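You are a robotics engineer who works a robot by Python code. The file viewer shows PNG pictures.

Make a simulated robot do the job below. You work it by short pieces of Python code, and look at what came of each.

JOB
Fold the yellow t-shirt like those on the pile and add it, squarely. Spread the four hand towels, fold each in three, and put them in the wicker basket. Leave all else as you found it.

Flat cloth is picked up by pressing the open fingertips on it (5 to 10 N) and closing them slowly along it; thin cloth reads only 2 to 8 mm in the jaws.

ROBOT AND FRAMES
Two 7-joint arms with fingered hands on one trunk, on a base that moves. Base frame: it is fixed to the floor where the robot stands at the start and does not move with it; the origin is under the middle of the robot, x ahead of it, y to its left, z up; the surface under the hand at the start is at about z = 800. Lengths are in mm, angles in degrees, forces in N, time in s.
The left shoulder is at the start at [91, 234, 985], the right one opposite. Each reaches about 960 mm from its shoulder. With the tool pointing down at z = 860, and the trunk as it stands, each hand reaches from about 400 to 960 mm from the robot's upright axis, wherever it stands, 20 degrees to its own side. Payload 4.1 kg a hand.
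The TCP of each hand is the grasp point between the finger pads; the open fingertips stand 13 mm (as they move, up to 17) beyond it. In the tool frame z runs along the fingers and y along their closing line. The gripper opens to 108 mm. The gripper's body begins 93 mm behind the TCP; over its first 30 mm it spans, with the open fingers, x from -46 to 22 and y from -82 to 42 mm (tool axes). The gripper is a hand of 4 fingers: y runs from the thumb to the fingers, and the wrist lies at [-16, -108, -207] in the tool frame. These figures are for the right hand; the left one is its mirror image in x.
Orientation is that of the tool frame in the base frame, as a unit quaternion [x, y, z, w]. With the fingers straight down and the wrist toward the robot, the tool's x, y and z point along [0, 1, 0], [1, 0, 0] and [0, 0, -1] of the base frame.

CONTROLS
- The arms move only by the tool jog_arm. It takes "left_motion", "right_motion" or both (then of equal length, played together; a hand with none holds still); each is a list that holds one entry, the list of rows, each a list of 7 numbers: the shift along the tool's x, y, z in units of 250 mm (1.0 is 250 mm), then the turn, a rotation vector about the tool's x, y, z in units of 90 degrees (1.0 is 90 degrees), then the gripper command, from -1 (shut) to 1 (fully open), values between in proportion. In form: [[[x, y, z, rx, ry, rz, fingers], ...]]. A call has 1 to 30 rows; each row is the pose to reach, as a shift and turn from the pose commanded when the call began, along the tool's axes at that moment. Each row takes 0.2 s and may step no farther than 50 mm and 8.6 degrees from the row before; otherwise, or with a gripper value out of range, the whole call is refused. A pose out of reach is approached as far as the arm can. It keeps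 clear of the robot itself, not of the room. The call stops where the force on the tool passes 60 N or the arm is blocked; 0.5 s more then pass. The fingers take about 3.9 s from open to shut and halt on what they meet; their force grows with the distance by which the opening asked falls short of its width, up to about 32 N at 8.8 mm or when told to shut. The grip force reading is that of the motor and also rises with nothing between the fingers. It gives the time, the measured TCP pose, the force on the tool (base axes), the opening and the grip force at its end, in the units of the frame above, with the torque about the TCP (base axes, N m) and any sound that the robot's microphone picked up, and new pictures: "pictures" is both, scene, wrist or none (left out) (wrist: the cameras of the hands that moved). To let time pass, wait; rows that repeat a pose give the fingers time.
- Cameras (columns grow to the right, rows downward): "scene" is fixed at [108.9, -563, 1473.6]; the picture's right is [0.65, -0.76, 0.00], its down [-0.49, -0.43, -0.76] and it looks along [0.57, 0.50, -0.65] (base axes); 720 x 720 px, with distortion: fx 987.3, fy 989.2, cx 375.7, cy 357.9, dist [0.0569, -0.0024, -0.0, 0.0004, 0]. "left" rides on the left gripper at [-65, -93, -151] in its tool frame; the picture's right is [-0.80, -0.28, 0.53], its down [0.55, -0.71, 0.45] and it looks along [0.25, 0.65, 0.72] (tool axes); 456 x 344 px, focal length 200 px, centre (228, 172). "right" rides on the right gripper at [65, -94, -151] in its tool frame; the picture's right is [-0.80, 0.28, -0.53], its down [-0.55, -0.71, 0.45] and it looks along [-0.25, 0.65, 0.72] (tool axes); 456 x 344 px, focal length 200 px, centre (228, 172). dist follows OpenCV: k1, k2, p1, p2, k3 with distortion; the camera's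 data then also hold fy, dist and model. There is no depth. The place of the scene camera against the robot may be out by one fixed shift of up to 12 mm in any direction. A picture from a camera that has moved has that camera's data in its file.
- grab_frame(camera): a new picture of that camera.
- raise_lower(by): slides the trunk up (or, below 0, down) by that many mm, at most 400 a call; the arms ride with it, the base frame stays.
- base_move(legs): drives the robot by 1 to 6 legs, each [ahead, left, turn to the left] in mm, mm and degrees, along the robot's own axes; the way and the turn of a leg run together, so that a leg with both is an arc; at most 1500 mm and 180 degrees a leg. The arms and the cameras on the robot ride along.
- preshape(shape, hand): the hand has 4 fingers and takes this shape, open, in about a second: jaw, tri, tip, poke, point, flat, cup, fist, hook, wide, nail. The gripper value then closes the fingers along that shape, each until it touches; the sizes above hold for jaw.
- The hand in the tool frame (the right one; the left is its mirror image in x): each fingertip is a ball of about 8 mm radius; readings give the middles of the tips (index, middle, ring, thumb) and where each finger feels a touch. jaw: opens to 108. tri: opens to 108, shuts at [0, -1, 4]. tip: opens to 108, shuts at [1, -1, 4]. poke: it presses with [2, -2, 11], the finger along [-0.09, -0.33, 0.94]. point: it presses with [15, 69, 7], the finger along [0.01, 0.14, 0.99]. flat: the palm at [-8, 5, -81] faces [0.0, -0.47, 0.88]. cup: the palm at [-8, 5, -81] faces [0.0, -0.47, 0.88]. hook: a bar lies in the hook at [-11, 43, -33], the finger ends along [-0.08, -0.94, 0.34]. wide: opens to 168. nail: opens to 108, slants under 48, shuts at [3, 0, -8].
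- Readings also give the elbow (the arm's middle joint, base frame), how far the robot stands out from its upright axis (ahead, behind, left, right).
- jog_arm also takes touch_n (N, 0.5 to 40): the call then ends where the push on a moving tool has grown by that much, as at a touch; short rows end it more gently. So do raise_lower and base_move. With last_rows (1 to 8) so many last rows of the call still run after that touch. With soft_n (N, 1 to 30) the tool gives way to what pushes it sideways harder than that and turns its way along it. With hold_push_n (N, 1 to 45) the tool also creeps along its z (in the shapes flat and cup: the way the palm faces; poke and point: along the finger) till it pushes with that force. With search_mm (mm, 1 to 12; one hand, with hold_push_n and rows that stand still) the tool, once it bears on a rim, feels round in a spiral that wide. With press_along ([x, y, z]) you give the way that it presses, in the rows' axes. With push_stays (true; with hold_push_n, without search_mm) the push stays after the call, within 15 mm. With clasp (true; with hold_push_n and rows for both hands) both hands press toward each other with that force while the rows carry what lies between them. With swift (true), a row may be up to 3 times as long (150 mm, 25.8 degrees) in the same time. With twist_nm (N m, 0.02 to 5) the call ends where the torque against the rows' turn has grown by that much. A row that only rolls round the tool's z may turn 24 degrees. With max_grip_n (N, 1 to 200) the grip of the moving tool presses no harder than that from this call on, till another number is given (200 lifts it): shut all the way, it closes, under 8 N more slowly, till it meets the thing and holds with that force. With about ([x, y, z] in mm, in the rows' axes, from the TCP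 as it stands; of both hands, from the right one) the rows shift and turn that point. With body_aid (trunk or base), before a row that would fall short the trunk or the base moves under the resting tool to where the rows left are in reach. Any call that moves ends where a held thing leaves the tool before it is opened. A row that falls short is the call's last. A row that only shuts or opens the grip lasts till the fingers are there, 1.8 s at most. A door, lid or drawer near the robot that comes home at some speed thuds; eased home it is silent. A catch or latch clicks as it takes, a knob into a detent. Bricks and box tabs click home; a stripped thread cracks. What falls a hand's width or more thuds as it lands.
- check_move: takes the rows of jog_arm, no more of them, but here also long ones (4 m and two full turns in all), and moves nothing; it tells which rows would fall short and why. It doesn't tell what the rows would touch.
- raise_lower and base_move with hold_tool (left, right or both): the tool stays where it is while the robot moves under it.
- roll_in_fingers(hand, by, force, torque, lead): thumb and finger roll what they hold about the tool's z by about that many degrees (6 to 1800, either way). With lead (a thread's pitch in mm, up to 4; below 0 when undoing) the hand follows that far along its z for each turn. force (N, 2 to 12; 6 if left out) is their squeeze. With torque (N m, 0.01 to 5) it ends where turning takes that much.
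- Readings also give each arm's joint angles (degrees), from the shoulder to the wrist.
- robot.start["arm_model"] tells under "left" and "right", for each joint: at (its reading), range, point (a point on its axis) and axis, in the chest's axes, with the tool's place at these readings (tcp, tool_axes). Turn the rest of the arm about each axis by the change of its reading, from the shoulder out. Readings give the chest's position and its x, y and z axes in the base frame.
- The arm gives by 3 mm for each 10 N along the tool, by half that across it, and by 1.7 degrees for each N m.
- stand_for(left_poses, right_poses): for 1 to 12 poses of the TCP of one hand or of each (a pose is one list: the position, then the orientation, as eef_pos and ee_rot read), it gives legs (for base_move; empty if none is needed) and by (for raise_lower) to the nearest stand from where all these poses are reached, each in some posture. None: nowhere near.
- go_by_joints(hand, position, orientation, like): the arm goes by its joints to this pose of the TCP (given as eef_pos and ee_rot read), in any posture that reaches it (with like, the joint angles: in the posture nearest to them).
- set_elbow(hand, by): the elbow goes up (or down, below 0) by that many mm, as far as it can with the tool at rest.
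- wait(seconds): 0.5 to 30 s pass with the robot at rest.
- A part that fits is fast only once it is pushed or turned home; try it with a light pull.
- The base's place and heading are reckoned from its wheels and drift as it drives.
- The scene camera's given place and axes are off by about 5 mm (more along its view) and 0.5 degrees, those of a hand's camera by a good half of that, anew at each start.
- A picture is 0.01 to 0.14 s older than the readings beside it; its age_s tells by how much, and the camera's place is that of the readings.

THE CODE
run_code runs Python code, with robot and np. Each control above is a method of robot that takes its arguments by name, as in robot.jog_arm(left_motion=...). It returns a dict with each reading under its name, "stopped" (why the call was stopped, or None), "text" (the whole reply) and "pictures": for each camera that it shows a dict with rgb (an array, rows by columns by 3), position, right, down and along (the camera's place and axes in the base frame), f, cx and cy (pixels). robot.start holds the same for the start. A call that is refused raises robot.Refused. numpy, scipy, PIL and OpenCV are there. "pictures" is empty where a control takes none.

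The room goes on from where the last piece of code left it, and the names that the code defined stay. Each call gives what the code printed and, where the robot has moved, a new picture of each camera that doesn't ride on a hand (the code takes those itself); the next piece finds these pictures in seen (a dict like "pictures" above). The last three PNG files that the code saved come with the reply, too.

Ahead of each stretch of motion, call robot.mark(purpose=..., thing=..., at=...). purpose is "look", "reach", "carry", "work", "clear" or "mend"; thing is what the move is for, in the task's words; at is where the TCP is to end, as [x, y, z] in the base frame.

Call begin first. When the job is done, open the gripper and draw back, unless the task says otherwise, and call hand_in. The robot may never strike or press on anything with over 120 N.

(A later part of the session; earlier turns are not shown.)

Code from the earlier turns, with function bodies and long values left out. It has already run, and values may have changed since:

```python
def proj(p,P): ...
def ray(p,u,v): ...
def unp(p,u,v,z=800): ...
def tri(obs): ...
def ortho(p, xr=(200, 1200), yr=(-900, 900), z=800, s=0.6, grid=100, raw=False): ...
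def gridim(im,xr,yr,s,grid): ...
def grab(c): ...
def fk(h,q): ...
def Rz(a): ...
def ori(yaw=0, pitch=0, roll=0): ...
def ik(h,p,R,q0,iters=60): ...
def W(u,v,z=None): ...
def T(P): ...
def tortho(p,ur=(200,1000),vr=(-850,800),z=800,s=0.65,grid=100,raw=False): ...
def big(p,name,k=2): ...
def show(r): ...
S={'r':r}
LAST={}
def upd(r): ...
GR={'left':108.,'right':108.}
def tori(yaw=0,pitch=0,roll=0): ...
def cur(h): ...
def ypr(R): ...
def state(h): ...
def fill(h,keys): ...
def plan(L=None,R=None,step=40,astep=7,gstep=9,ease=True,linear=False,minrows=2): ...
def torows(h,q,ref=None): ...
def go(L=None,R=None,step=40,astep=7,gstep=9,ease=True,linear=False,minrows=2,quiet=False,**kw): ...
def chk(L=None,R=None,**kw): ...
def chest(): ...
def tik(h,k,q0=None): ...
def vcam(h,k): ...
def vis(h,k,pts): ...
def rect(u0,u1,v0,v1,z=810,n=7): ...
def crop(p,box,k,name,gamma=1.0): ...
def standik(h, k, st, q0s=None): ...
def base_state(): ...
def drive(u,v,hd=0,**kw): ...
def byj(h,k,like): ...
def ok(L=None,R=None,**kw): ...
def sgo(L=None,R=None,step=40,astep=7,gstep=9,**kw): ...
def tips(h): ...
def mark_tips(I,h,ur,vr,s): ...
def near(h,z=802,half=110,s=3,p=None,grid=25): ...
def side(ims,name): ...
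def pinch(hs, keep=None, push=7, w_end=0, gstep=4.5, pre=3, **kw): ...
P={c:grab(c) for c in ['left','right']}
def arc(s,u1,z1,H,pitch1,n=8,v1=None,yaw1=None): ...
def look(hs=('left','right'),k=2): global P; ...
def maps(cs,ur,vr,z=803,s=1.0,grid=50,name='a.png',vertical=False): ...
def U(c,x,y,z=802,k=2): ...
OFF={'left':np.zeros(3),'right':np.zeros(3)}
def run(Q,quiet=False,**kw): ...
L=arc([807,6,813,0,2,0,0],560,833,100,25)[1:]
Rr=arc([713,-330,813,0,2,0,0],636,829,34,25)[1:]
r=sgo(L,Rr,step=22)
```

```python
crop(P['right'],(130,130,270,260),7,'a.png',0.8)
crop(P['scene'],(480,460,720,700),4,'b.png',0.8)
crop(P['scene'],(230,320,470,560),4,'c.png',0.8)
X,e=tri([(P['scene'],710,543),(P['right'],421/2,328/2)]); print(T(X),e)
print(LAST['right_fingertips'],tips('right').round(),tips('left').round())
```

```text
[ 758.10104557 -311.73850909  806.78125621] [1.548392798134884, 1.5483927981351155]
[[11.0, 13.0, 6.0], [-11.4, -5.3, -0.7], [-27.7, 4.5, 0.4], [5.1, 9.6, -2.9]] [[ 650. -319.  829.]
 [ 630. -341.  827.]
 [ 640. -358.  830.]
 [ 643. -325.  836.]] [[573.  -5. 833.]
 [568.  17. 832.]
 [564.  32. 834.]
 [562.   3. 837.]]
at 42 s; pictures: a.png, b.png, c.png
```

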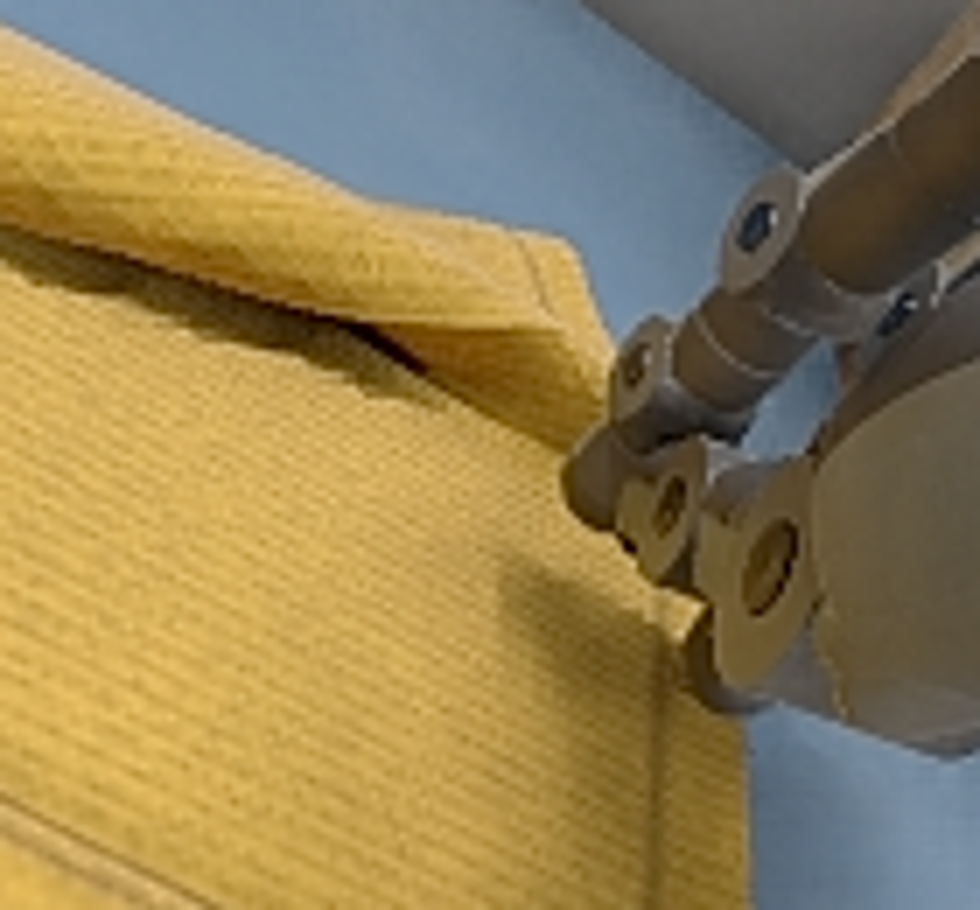

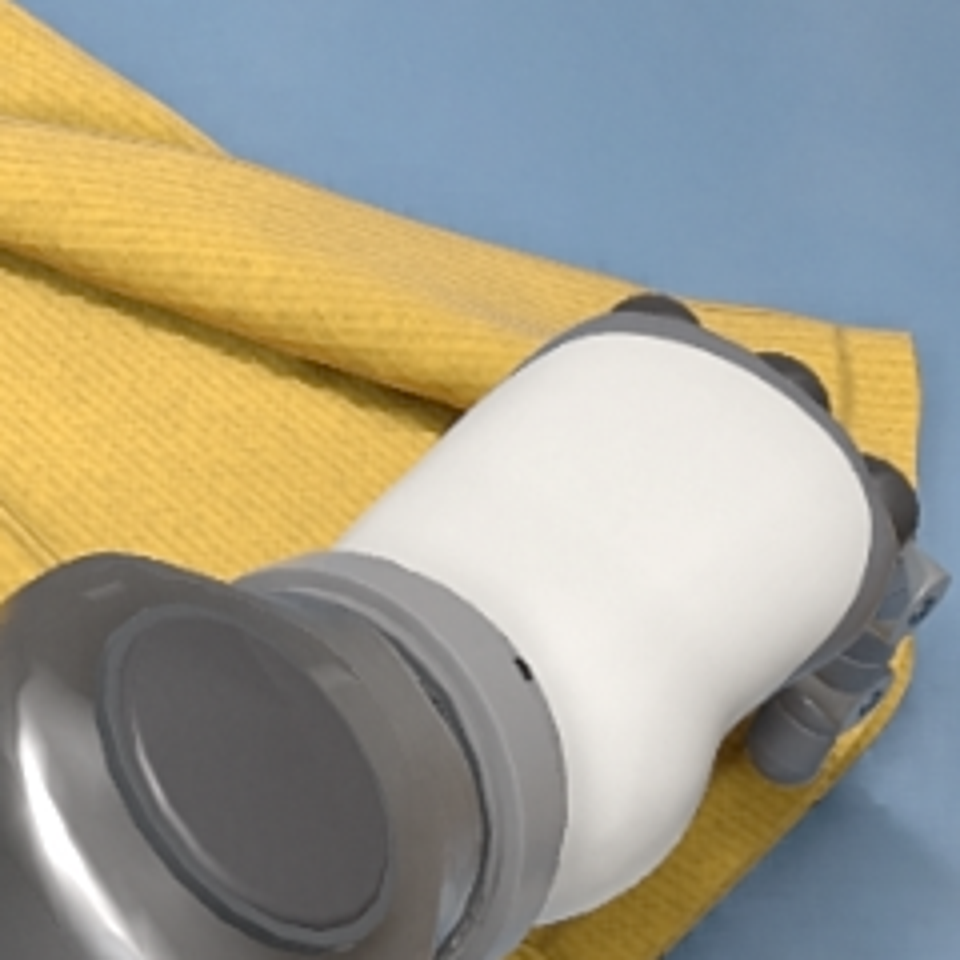

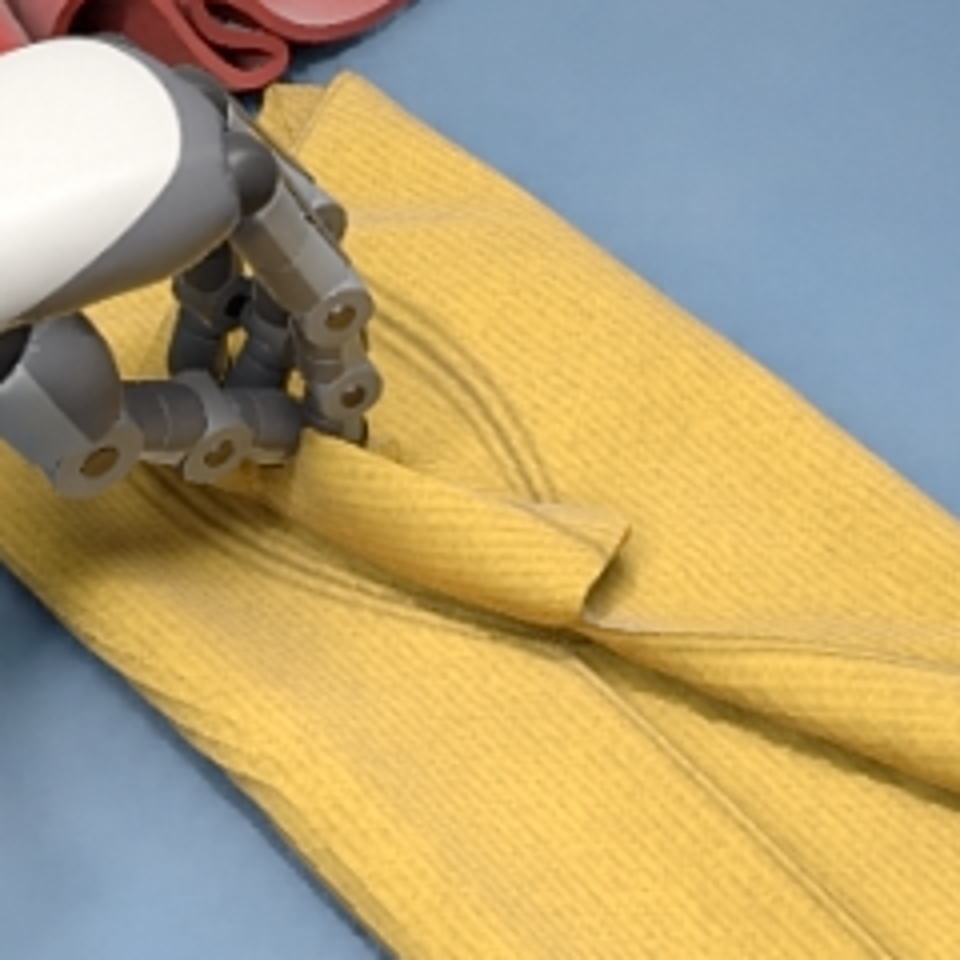

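```python
L=[[562,6,838,0,23,0,0],[590,6,885,0,18,0,0],[680,6,920,0,10,0,0],[775,6,885,0,4,0,0]]
Rr=[[636,-330,838,0,22,0,24],[640,-330,865,0,16,0,44],[680,-326,880,0,6,0,44],[715,-322,865,0,2,0,44]]
robot.mark(purpose='mend',thing='yellow t-shirt, far hem corner',at=list(W(*Rr[-1][:3])))
r=sgo(L,Rr,step=[12,22,25,25])
look()
side([near('right',z=803)],'a.png')
```

```text
t 45.2 stopped None
  left uvz [775.2   5.3 886.2] F [0.2, 1.1, 1.1] w 2.2 gf 32.1 q [ 40  13 -24  73   8 -67  32] elb [ 330.  121. 1017.]
  right uvz [ 714.9 -322.2  865. ] F [-0.2, -0.3, 1.2] w 43.1 gf 0.0 q [ 39  28 -45  87  16 -70  53] elb [ 318. -530. 1032.]
at 46 s; pictures: scene, l.png, r.png, a.png
```

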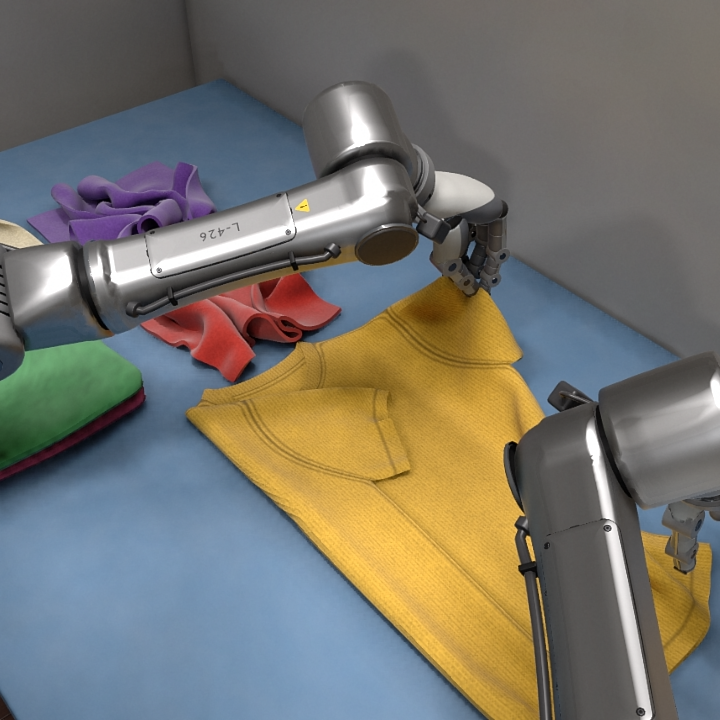

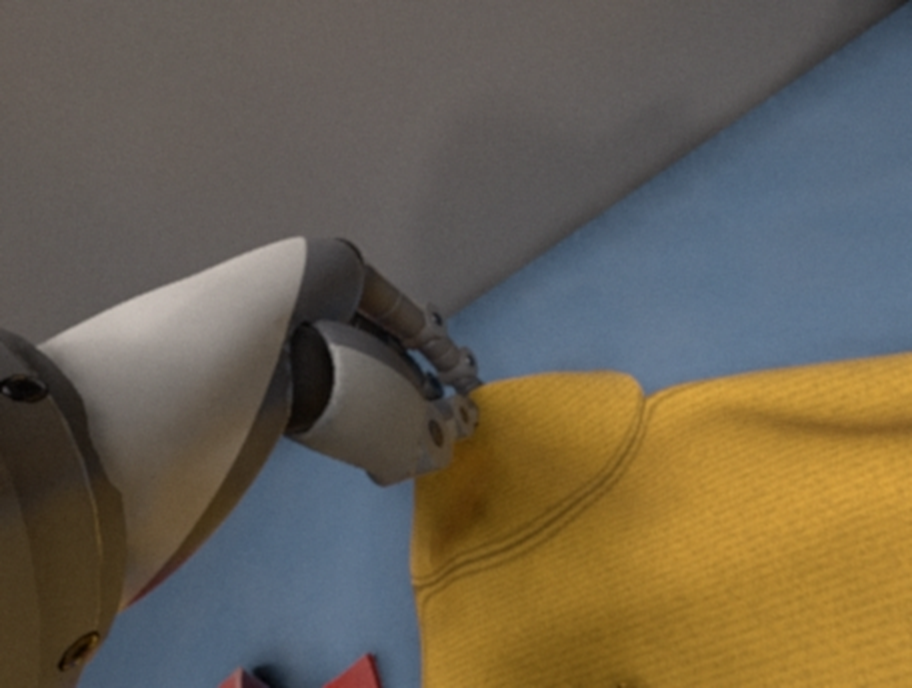

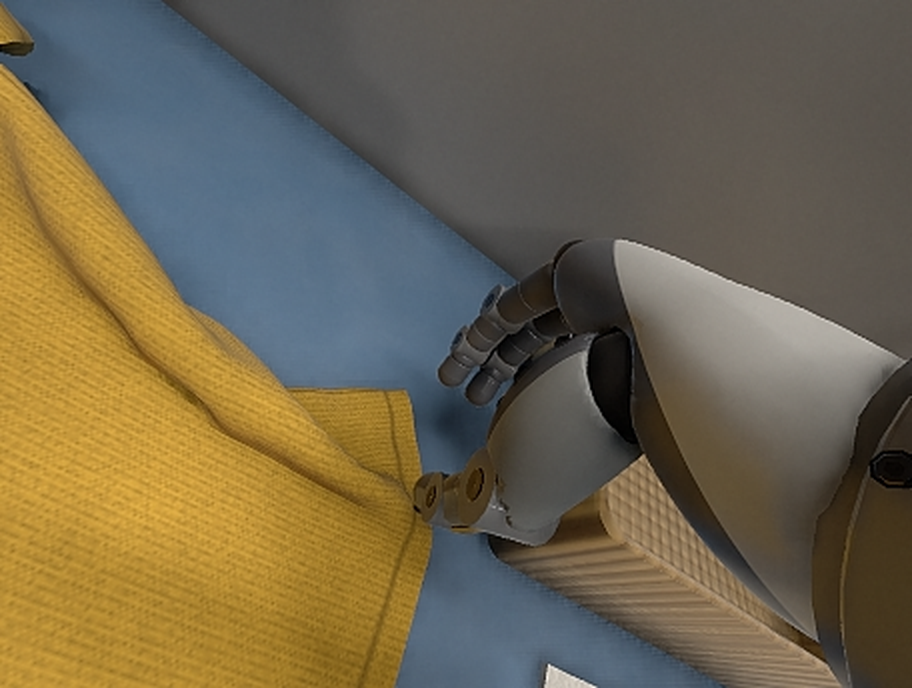

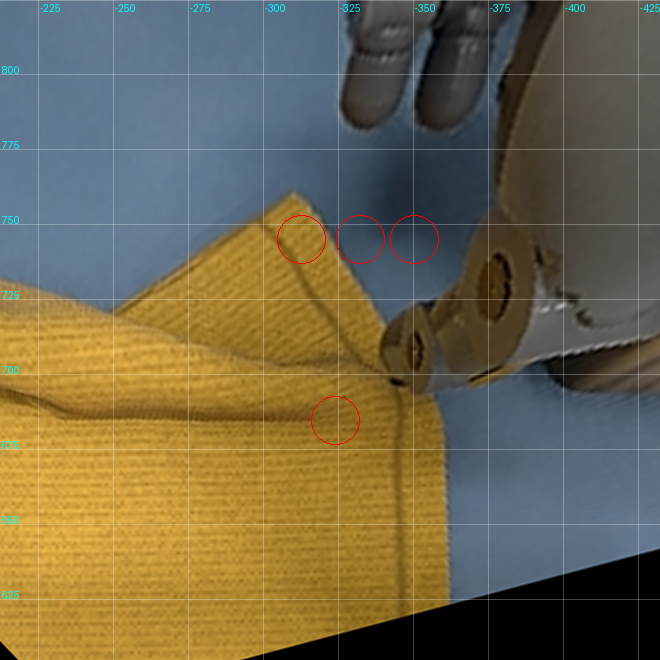

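```python
sgo(None,[[724,-305,835,-8,2,0,36],[724,-302,818,-8,2,0,36]],step=[20,12],quiet=True)
r=pinch(['right'],{'right':-1},push=8,max_grip_n=15)
look(['right'])
crop(P['right'],(130,150,290,290),6,'a.png',0.8)
```

```text
t 50.2 stopped None
  left uvz [774.9   6.3 886.4] F [0.4, -0.8, -0.8] w 2.2 gf 31.9 q [ 40  13 -24  73   8 -67  32] elb [ 330.  121. 1017.]
  right uvz [ 710.  -299.   812.9] F [2.3, 0.1, 9.5] w 10.9 gf 15.1 q [ 37  21 -46  79   6 -68  62] elb [ 308. -488. 1006.]
['left_fingertips: [[-11.0, 12.0, 5.0], [11.0, 7.0, 3.9], [26.4, 4.2, 0.2], [-3.2, 4.0, -2.4]]', 'right_fingertips: [[7.5, 12.1, 3.4], [-9.5, 11.5, 3.1], [-28.4, 7.7, -0.5], [2.4, -4.2, 0.0]]']
at 50 s; pictures: scene, r.png, a.png
```

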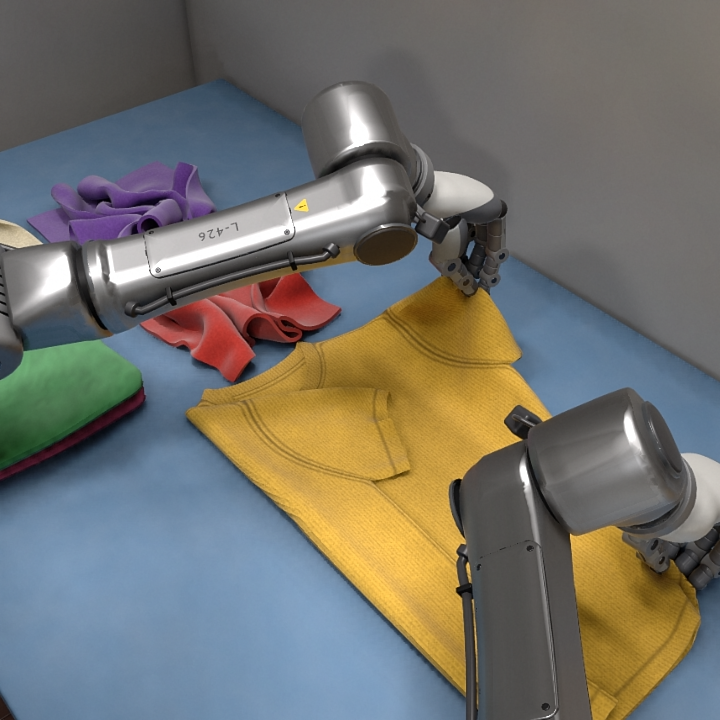

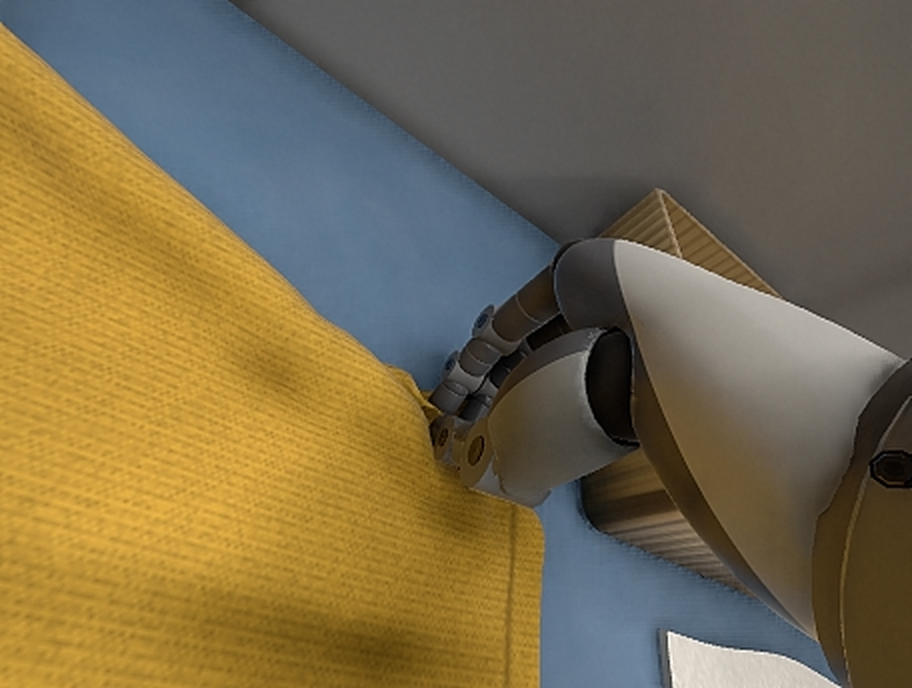

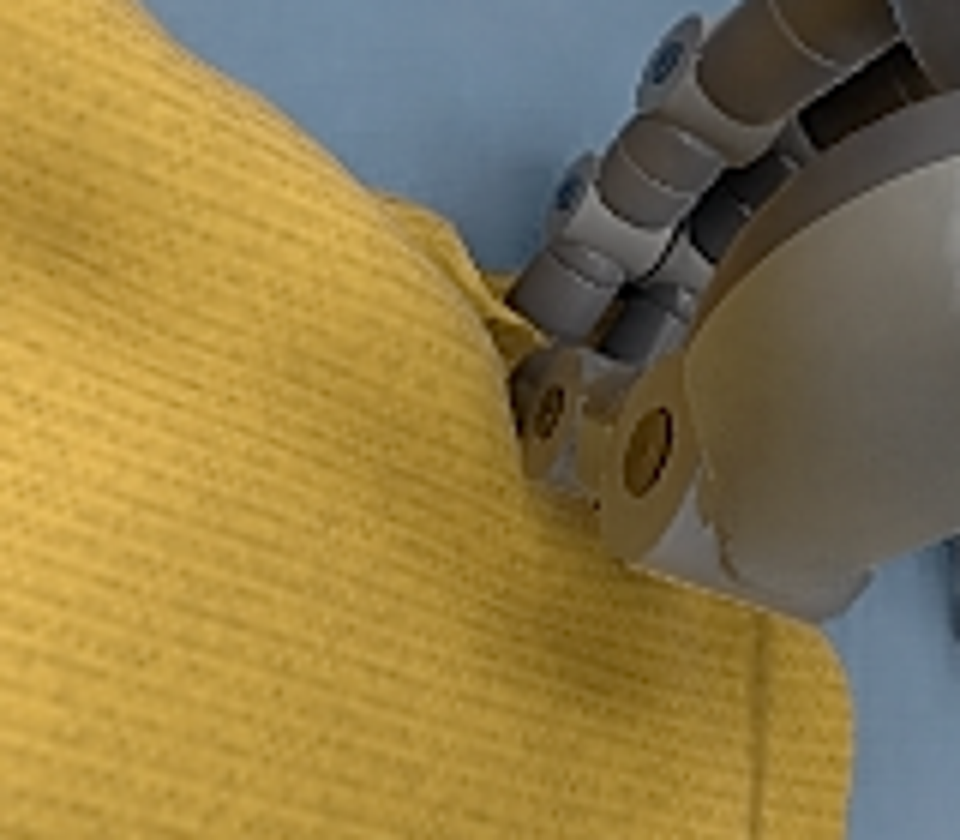

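```python
L=[[765,6,892,0,5,0,0],[730,6,908,0,9,0,0],[680,6,912,0,14,0,0],[620,6,882,0,20,0,0],[586,6,834,0,22,0,0]]
Rr=[[716,-312,838,-12,4,0,0],[712,-333,856,-8,8,0,0],[688,-338,864,5,13,0,0],[655,-338,852,22,18,0,0],[637,-338,830,32,20,0,0]]
robot.mark(purpose='work',thing='yellow t-shirt, far side folded in',at=list(W(*L[-1][:3])))
r=sgo(L,Rr,step=18,astep=6)
look()
maps(['scene','left','right'],(430,750),(-420,200),z=808,s=1.3,vertical=True)
```

```text
t 53.8 stopped None
  left uvz [586.2   5.6 833.8] F [0.6, -0.4, -0.7] w 2.2 gf 31.7 q [  4  14 -30 106 -22 -54  43] elb [105. 154. 910.]
  right uvz [ 635.5 -339.8  829.9] F [0.1, 1.3, -0.1] w 8.7 gf 14.9 q [ 25  45 -52  99  16 -28  39] elb [ 224. -642. 1036.]
at 54 s; pictures: scene, l.png, r.png, a.png
```

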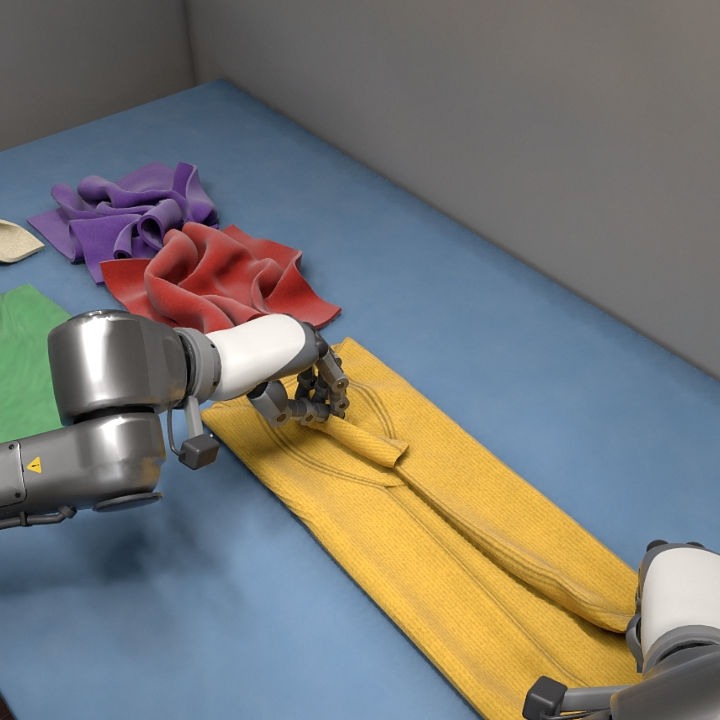

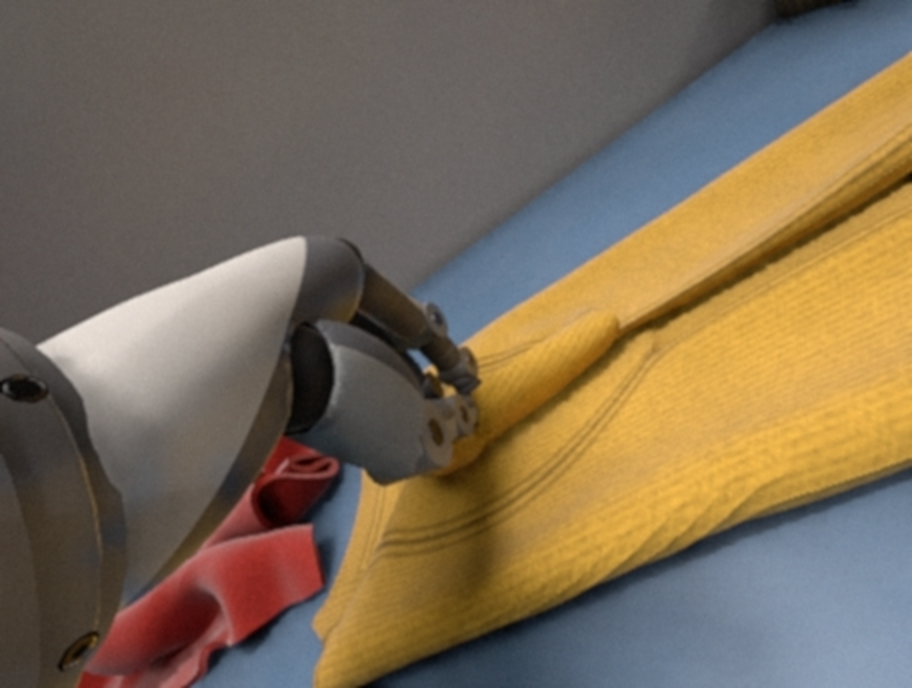

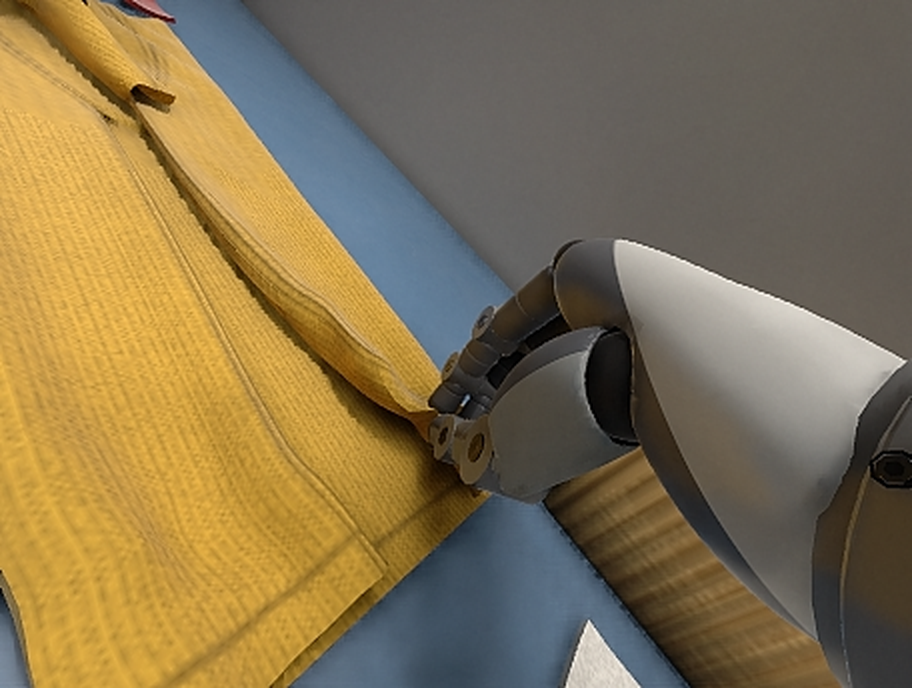

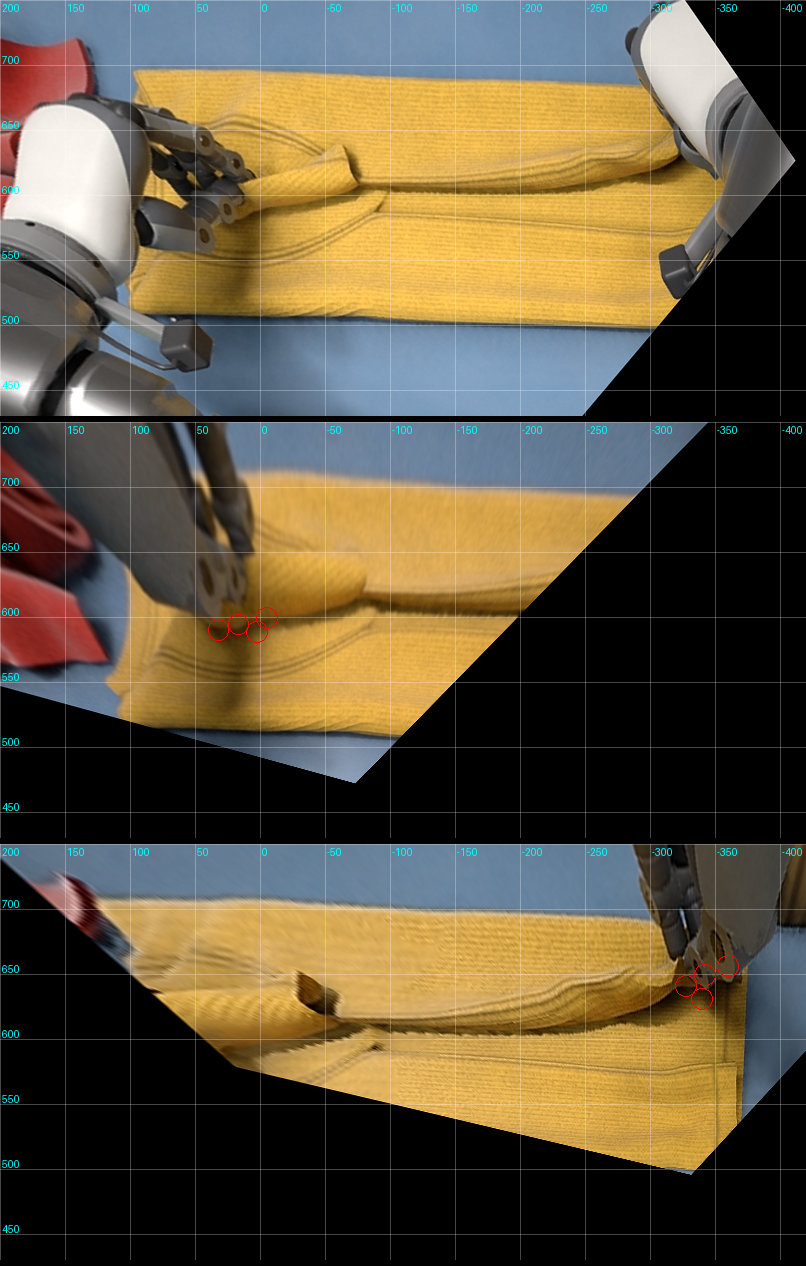

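```python
L=[[572,6,836,0,12,0,34],[520,4,831,0,2,0,38],[490,-10,870,-10,0,0,44],[500,-60,990,-60,-10,0,56]]
Rr=[[622,-345,831,25,10,0,34],[575,-350,827,15,2,0,38],[535,-365,865,15,0,0,44],[450,-540,990,15,0,0,44]]
robot.mark(purpose='clear',thing='yellow t-shirt',at=list(W(*L[-1][:3])))
r=sgo(L,Rr,step=[12,18,30,40],gstep=7)
look()
maps(['scene','left','right'],(430,750),(-420,200),z=808,s=1.3,vertical=True)
```

```text
t 58.4 stopped None
  left uvz [500.8 -59.5 990.6] F [1.0, 0.2, -0.1] w 54.9 gf 0.0 q [  35   31  -31  127   55 -100    8] elb [ 296.  235. 1028.]
  right uvz [ 449.7 -539.2  989.8] F [0.3, 2.0, 0.5] w 40.6 gf 0.0 q [  2  92 -28 139  40 -45  54] elb [  83. -784. 1280.]
at 58 s; pictures: scene, l.png, r.png, a.png
```

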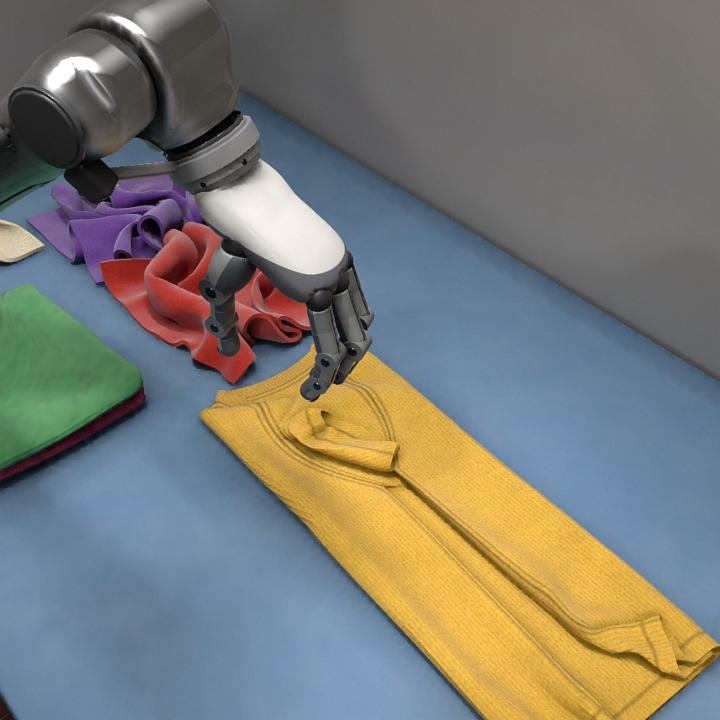

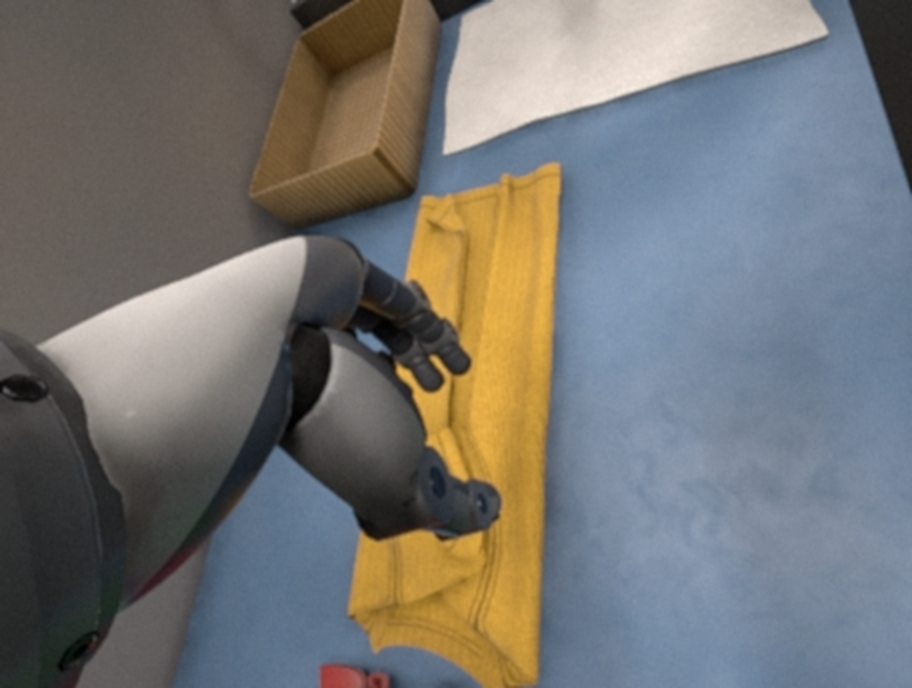

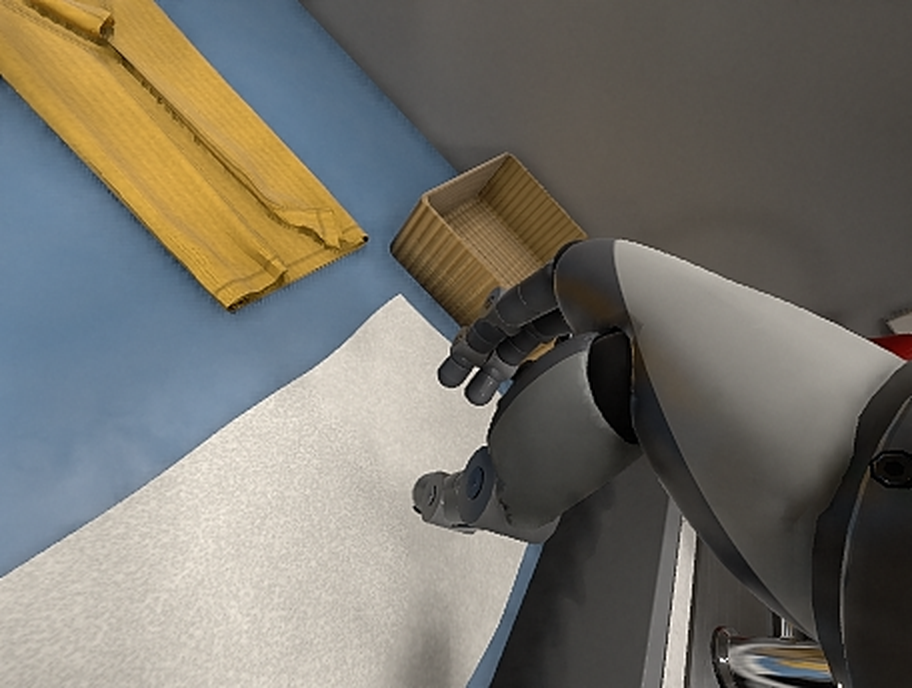

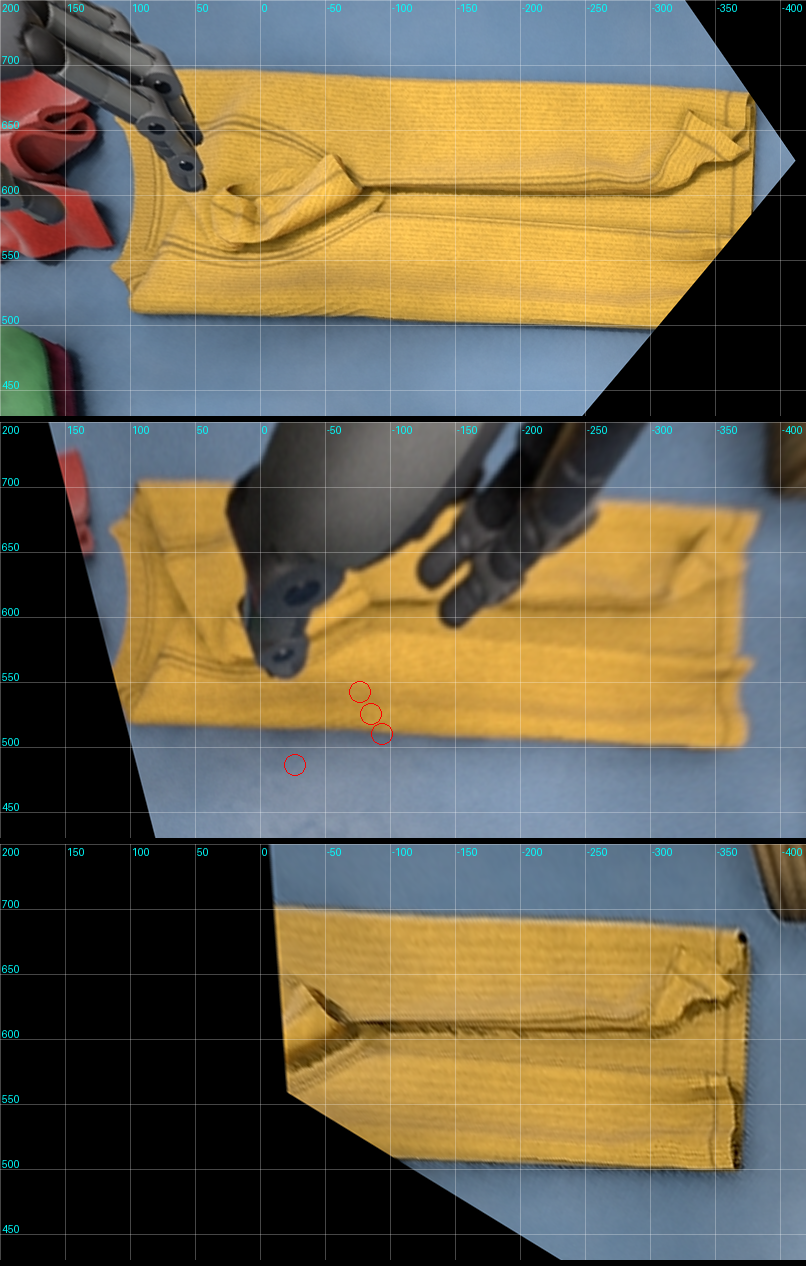

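```python
crop(P['scene'],(260,380,420,500),6,'a.png',0.9)
crop(P['scene'],(560,590,720,720),6,'b.png',0.9)
for n,o in {'cuff low':[('scene',398,441),('right',110/2,11/2)],'hem corner':[('scene',660,615),('right',331/2,210/2)],'armpit':[('scene',394,471),('right',106/2,41/2)]}.items():
    X,e=tri([(P[c],a,b) for c,a,b in o]); print(n,T(X).round(),np.round(e,1))
```

```text
cuff low [612. -79. 842.] [0.7 0.7]
hem corner [ 648. -337.  832.] [1.2 1.2]
armpit [598. -91. 823.] [1.3 1.3]
at 58 s; pictures: a.png, b.png
```

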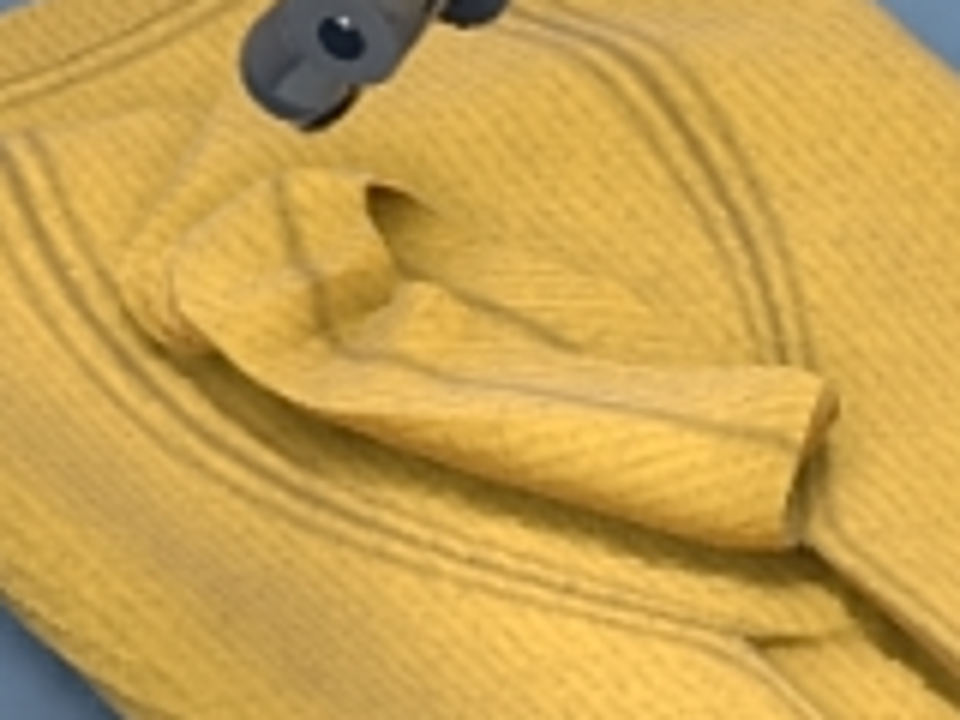

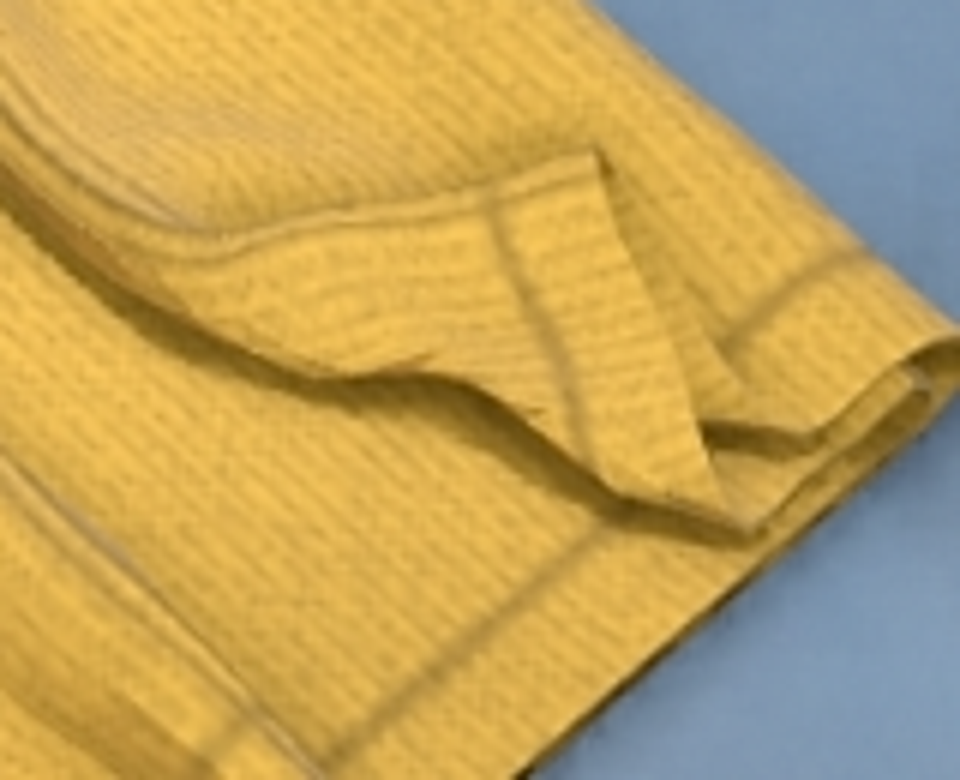

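```python
L=[[600,-20,900,-25,0,0,10],[645,-12,840,-8,0,0,8],[630,-16,831,-5,0,0,8],[540,-45,829,-5,0,0,8],[510,-60,860,-15,0,0,20],[500,-130,960,-60,-5,0,56]]
Rr=[[620,-350,920,5,0,0,10],[680,-325,838,0,0,0,8],[668,-329,826,0,0,0,8],[600,-352,824,0,0,0,8],[560,-375,860,5,0,0,20],[500,-560,960,10,0,0,44]]
robot.mark(purpose='work',thing='yellow t-shirt, smoothing cuff and hem corner',at=list(W(540,-45,829)))
r=sgo(L,Rr,step=[40,30,14,18,25,40],gstep=7)
look()
maps(['scene','left','right'],(430,750),(-420,200),z=808,s=1.3,vertical=True)
```

```text
t 64.4 stopped None
  left uvz [ 499.7 -129.6  959.7] F [0.8, -1.5, -1.4] w 52.9 gf 0.1 q [ 32  22 -37 124  43 -94   7] elb [283. 183. 993.]
  right uvz [ 499.8 -560.4  960.4] F [0.0, 0.6, 0.9] w 42.0 gf 0.1 q [ 12  85 -38 130  38 -47  55] elb [ 114. -778. 1241.]
at 64 s; pictures: scene, l.png, r.png, a.png
```

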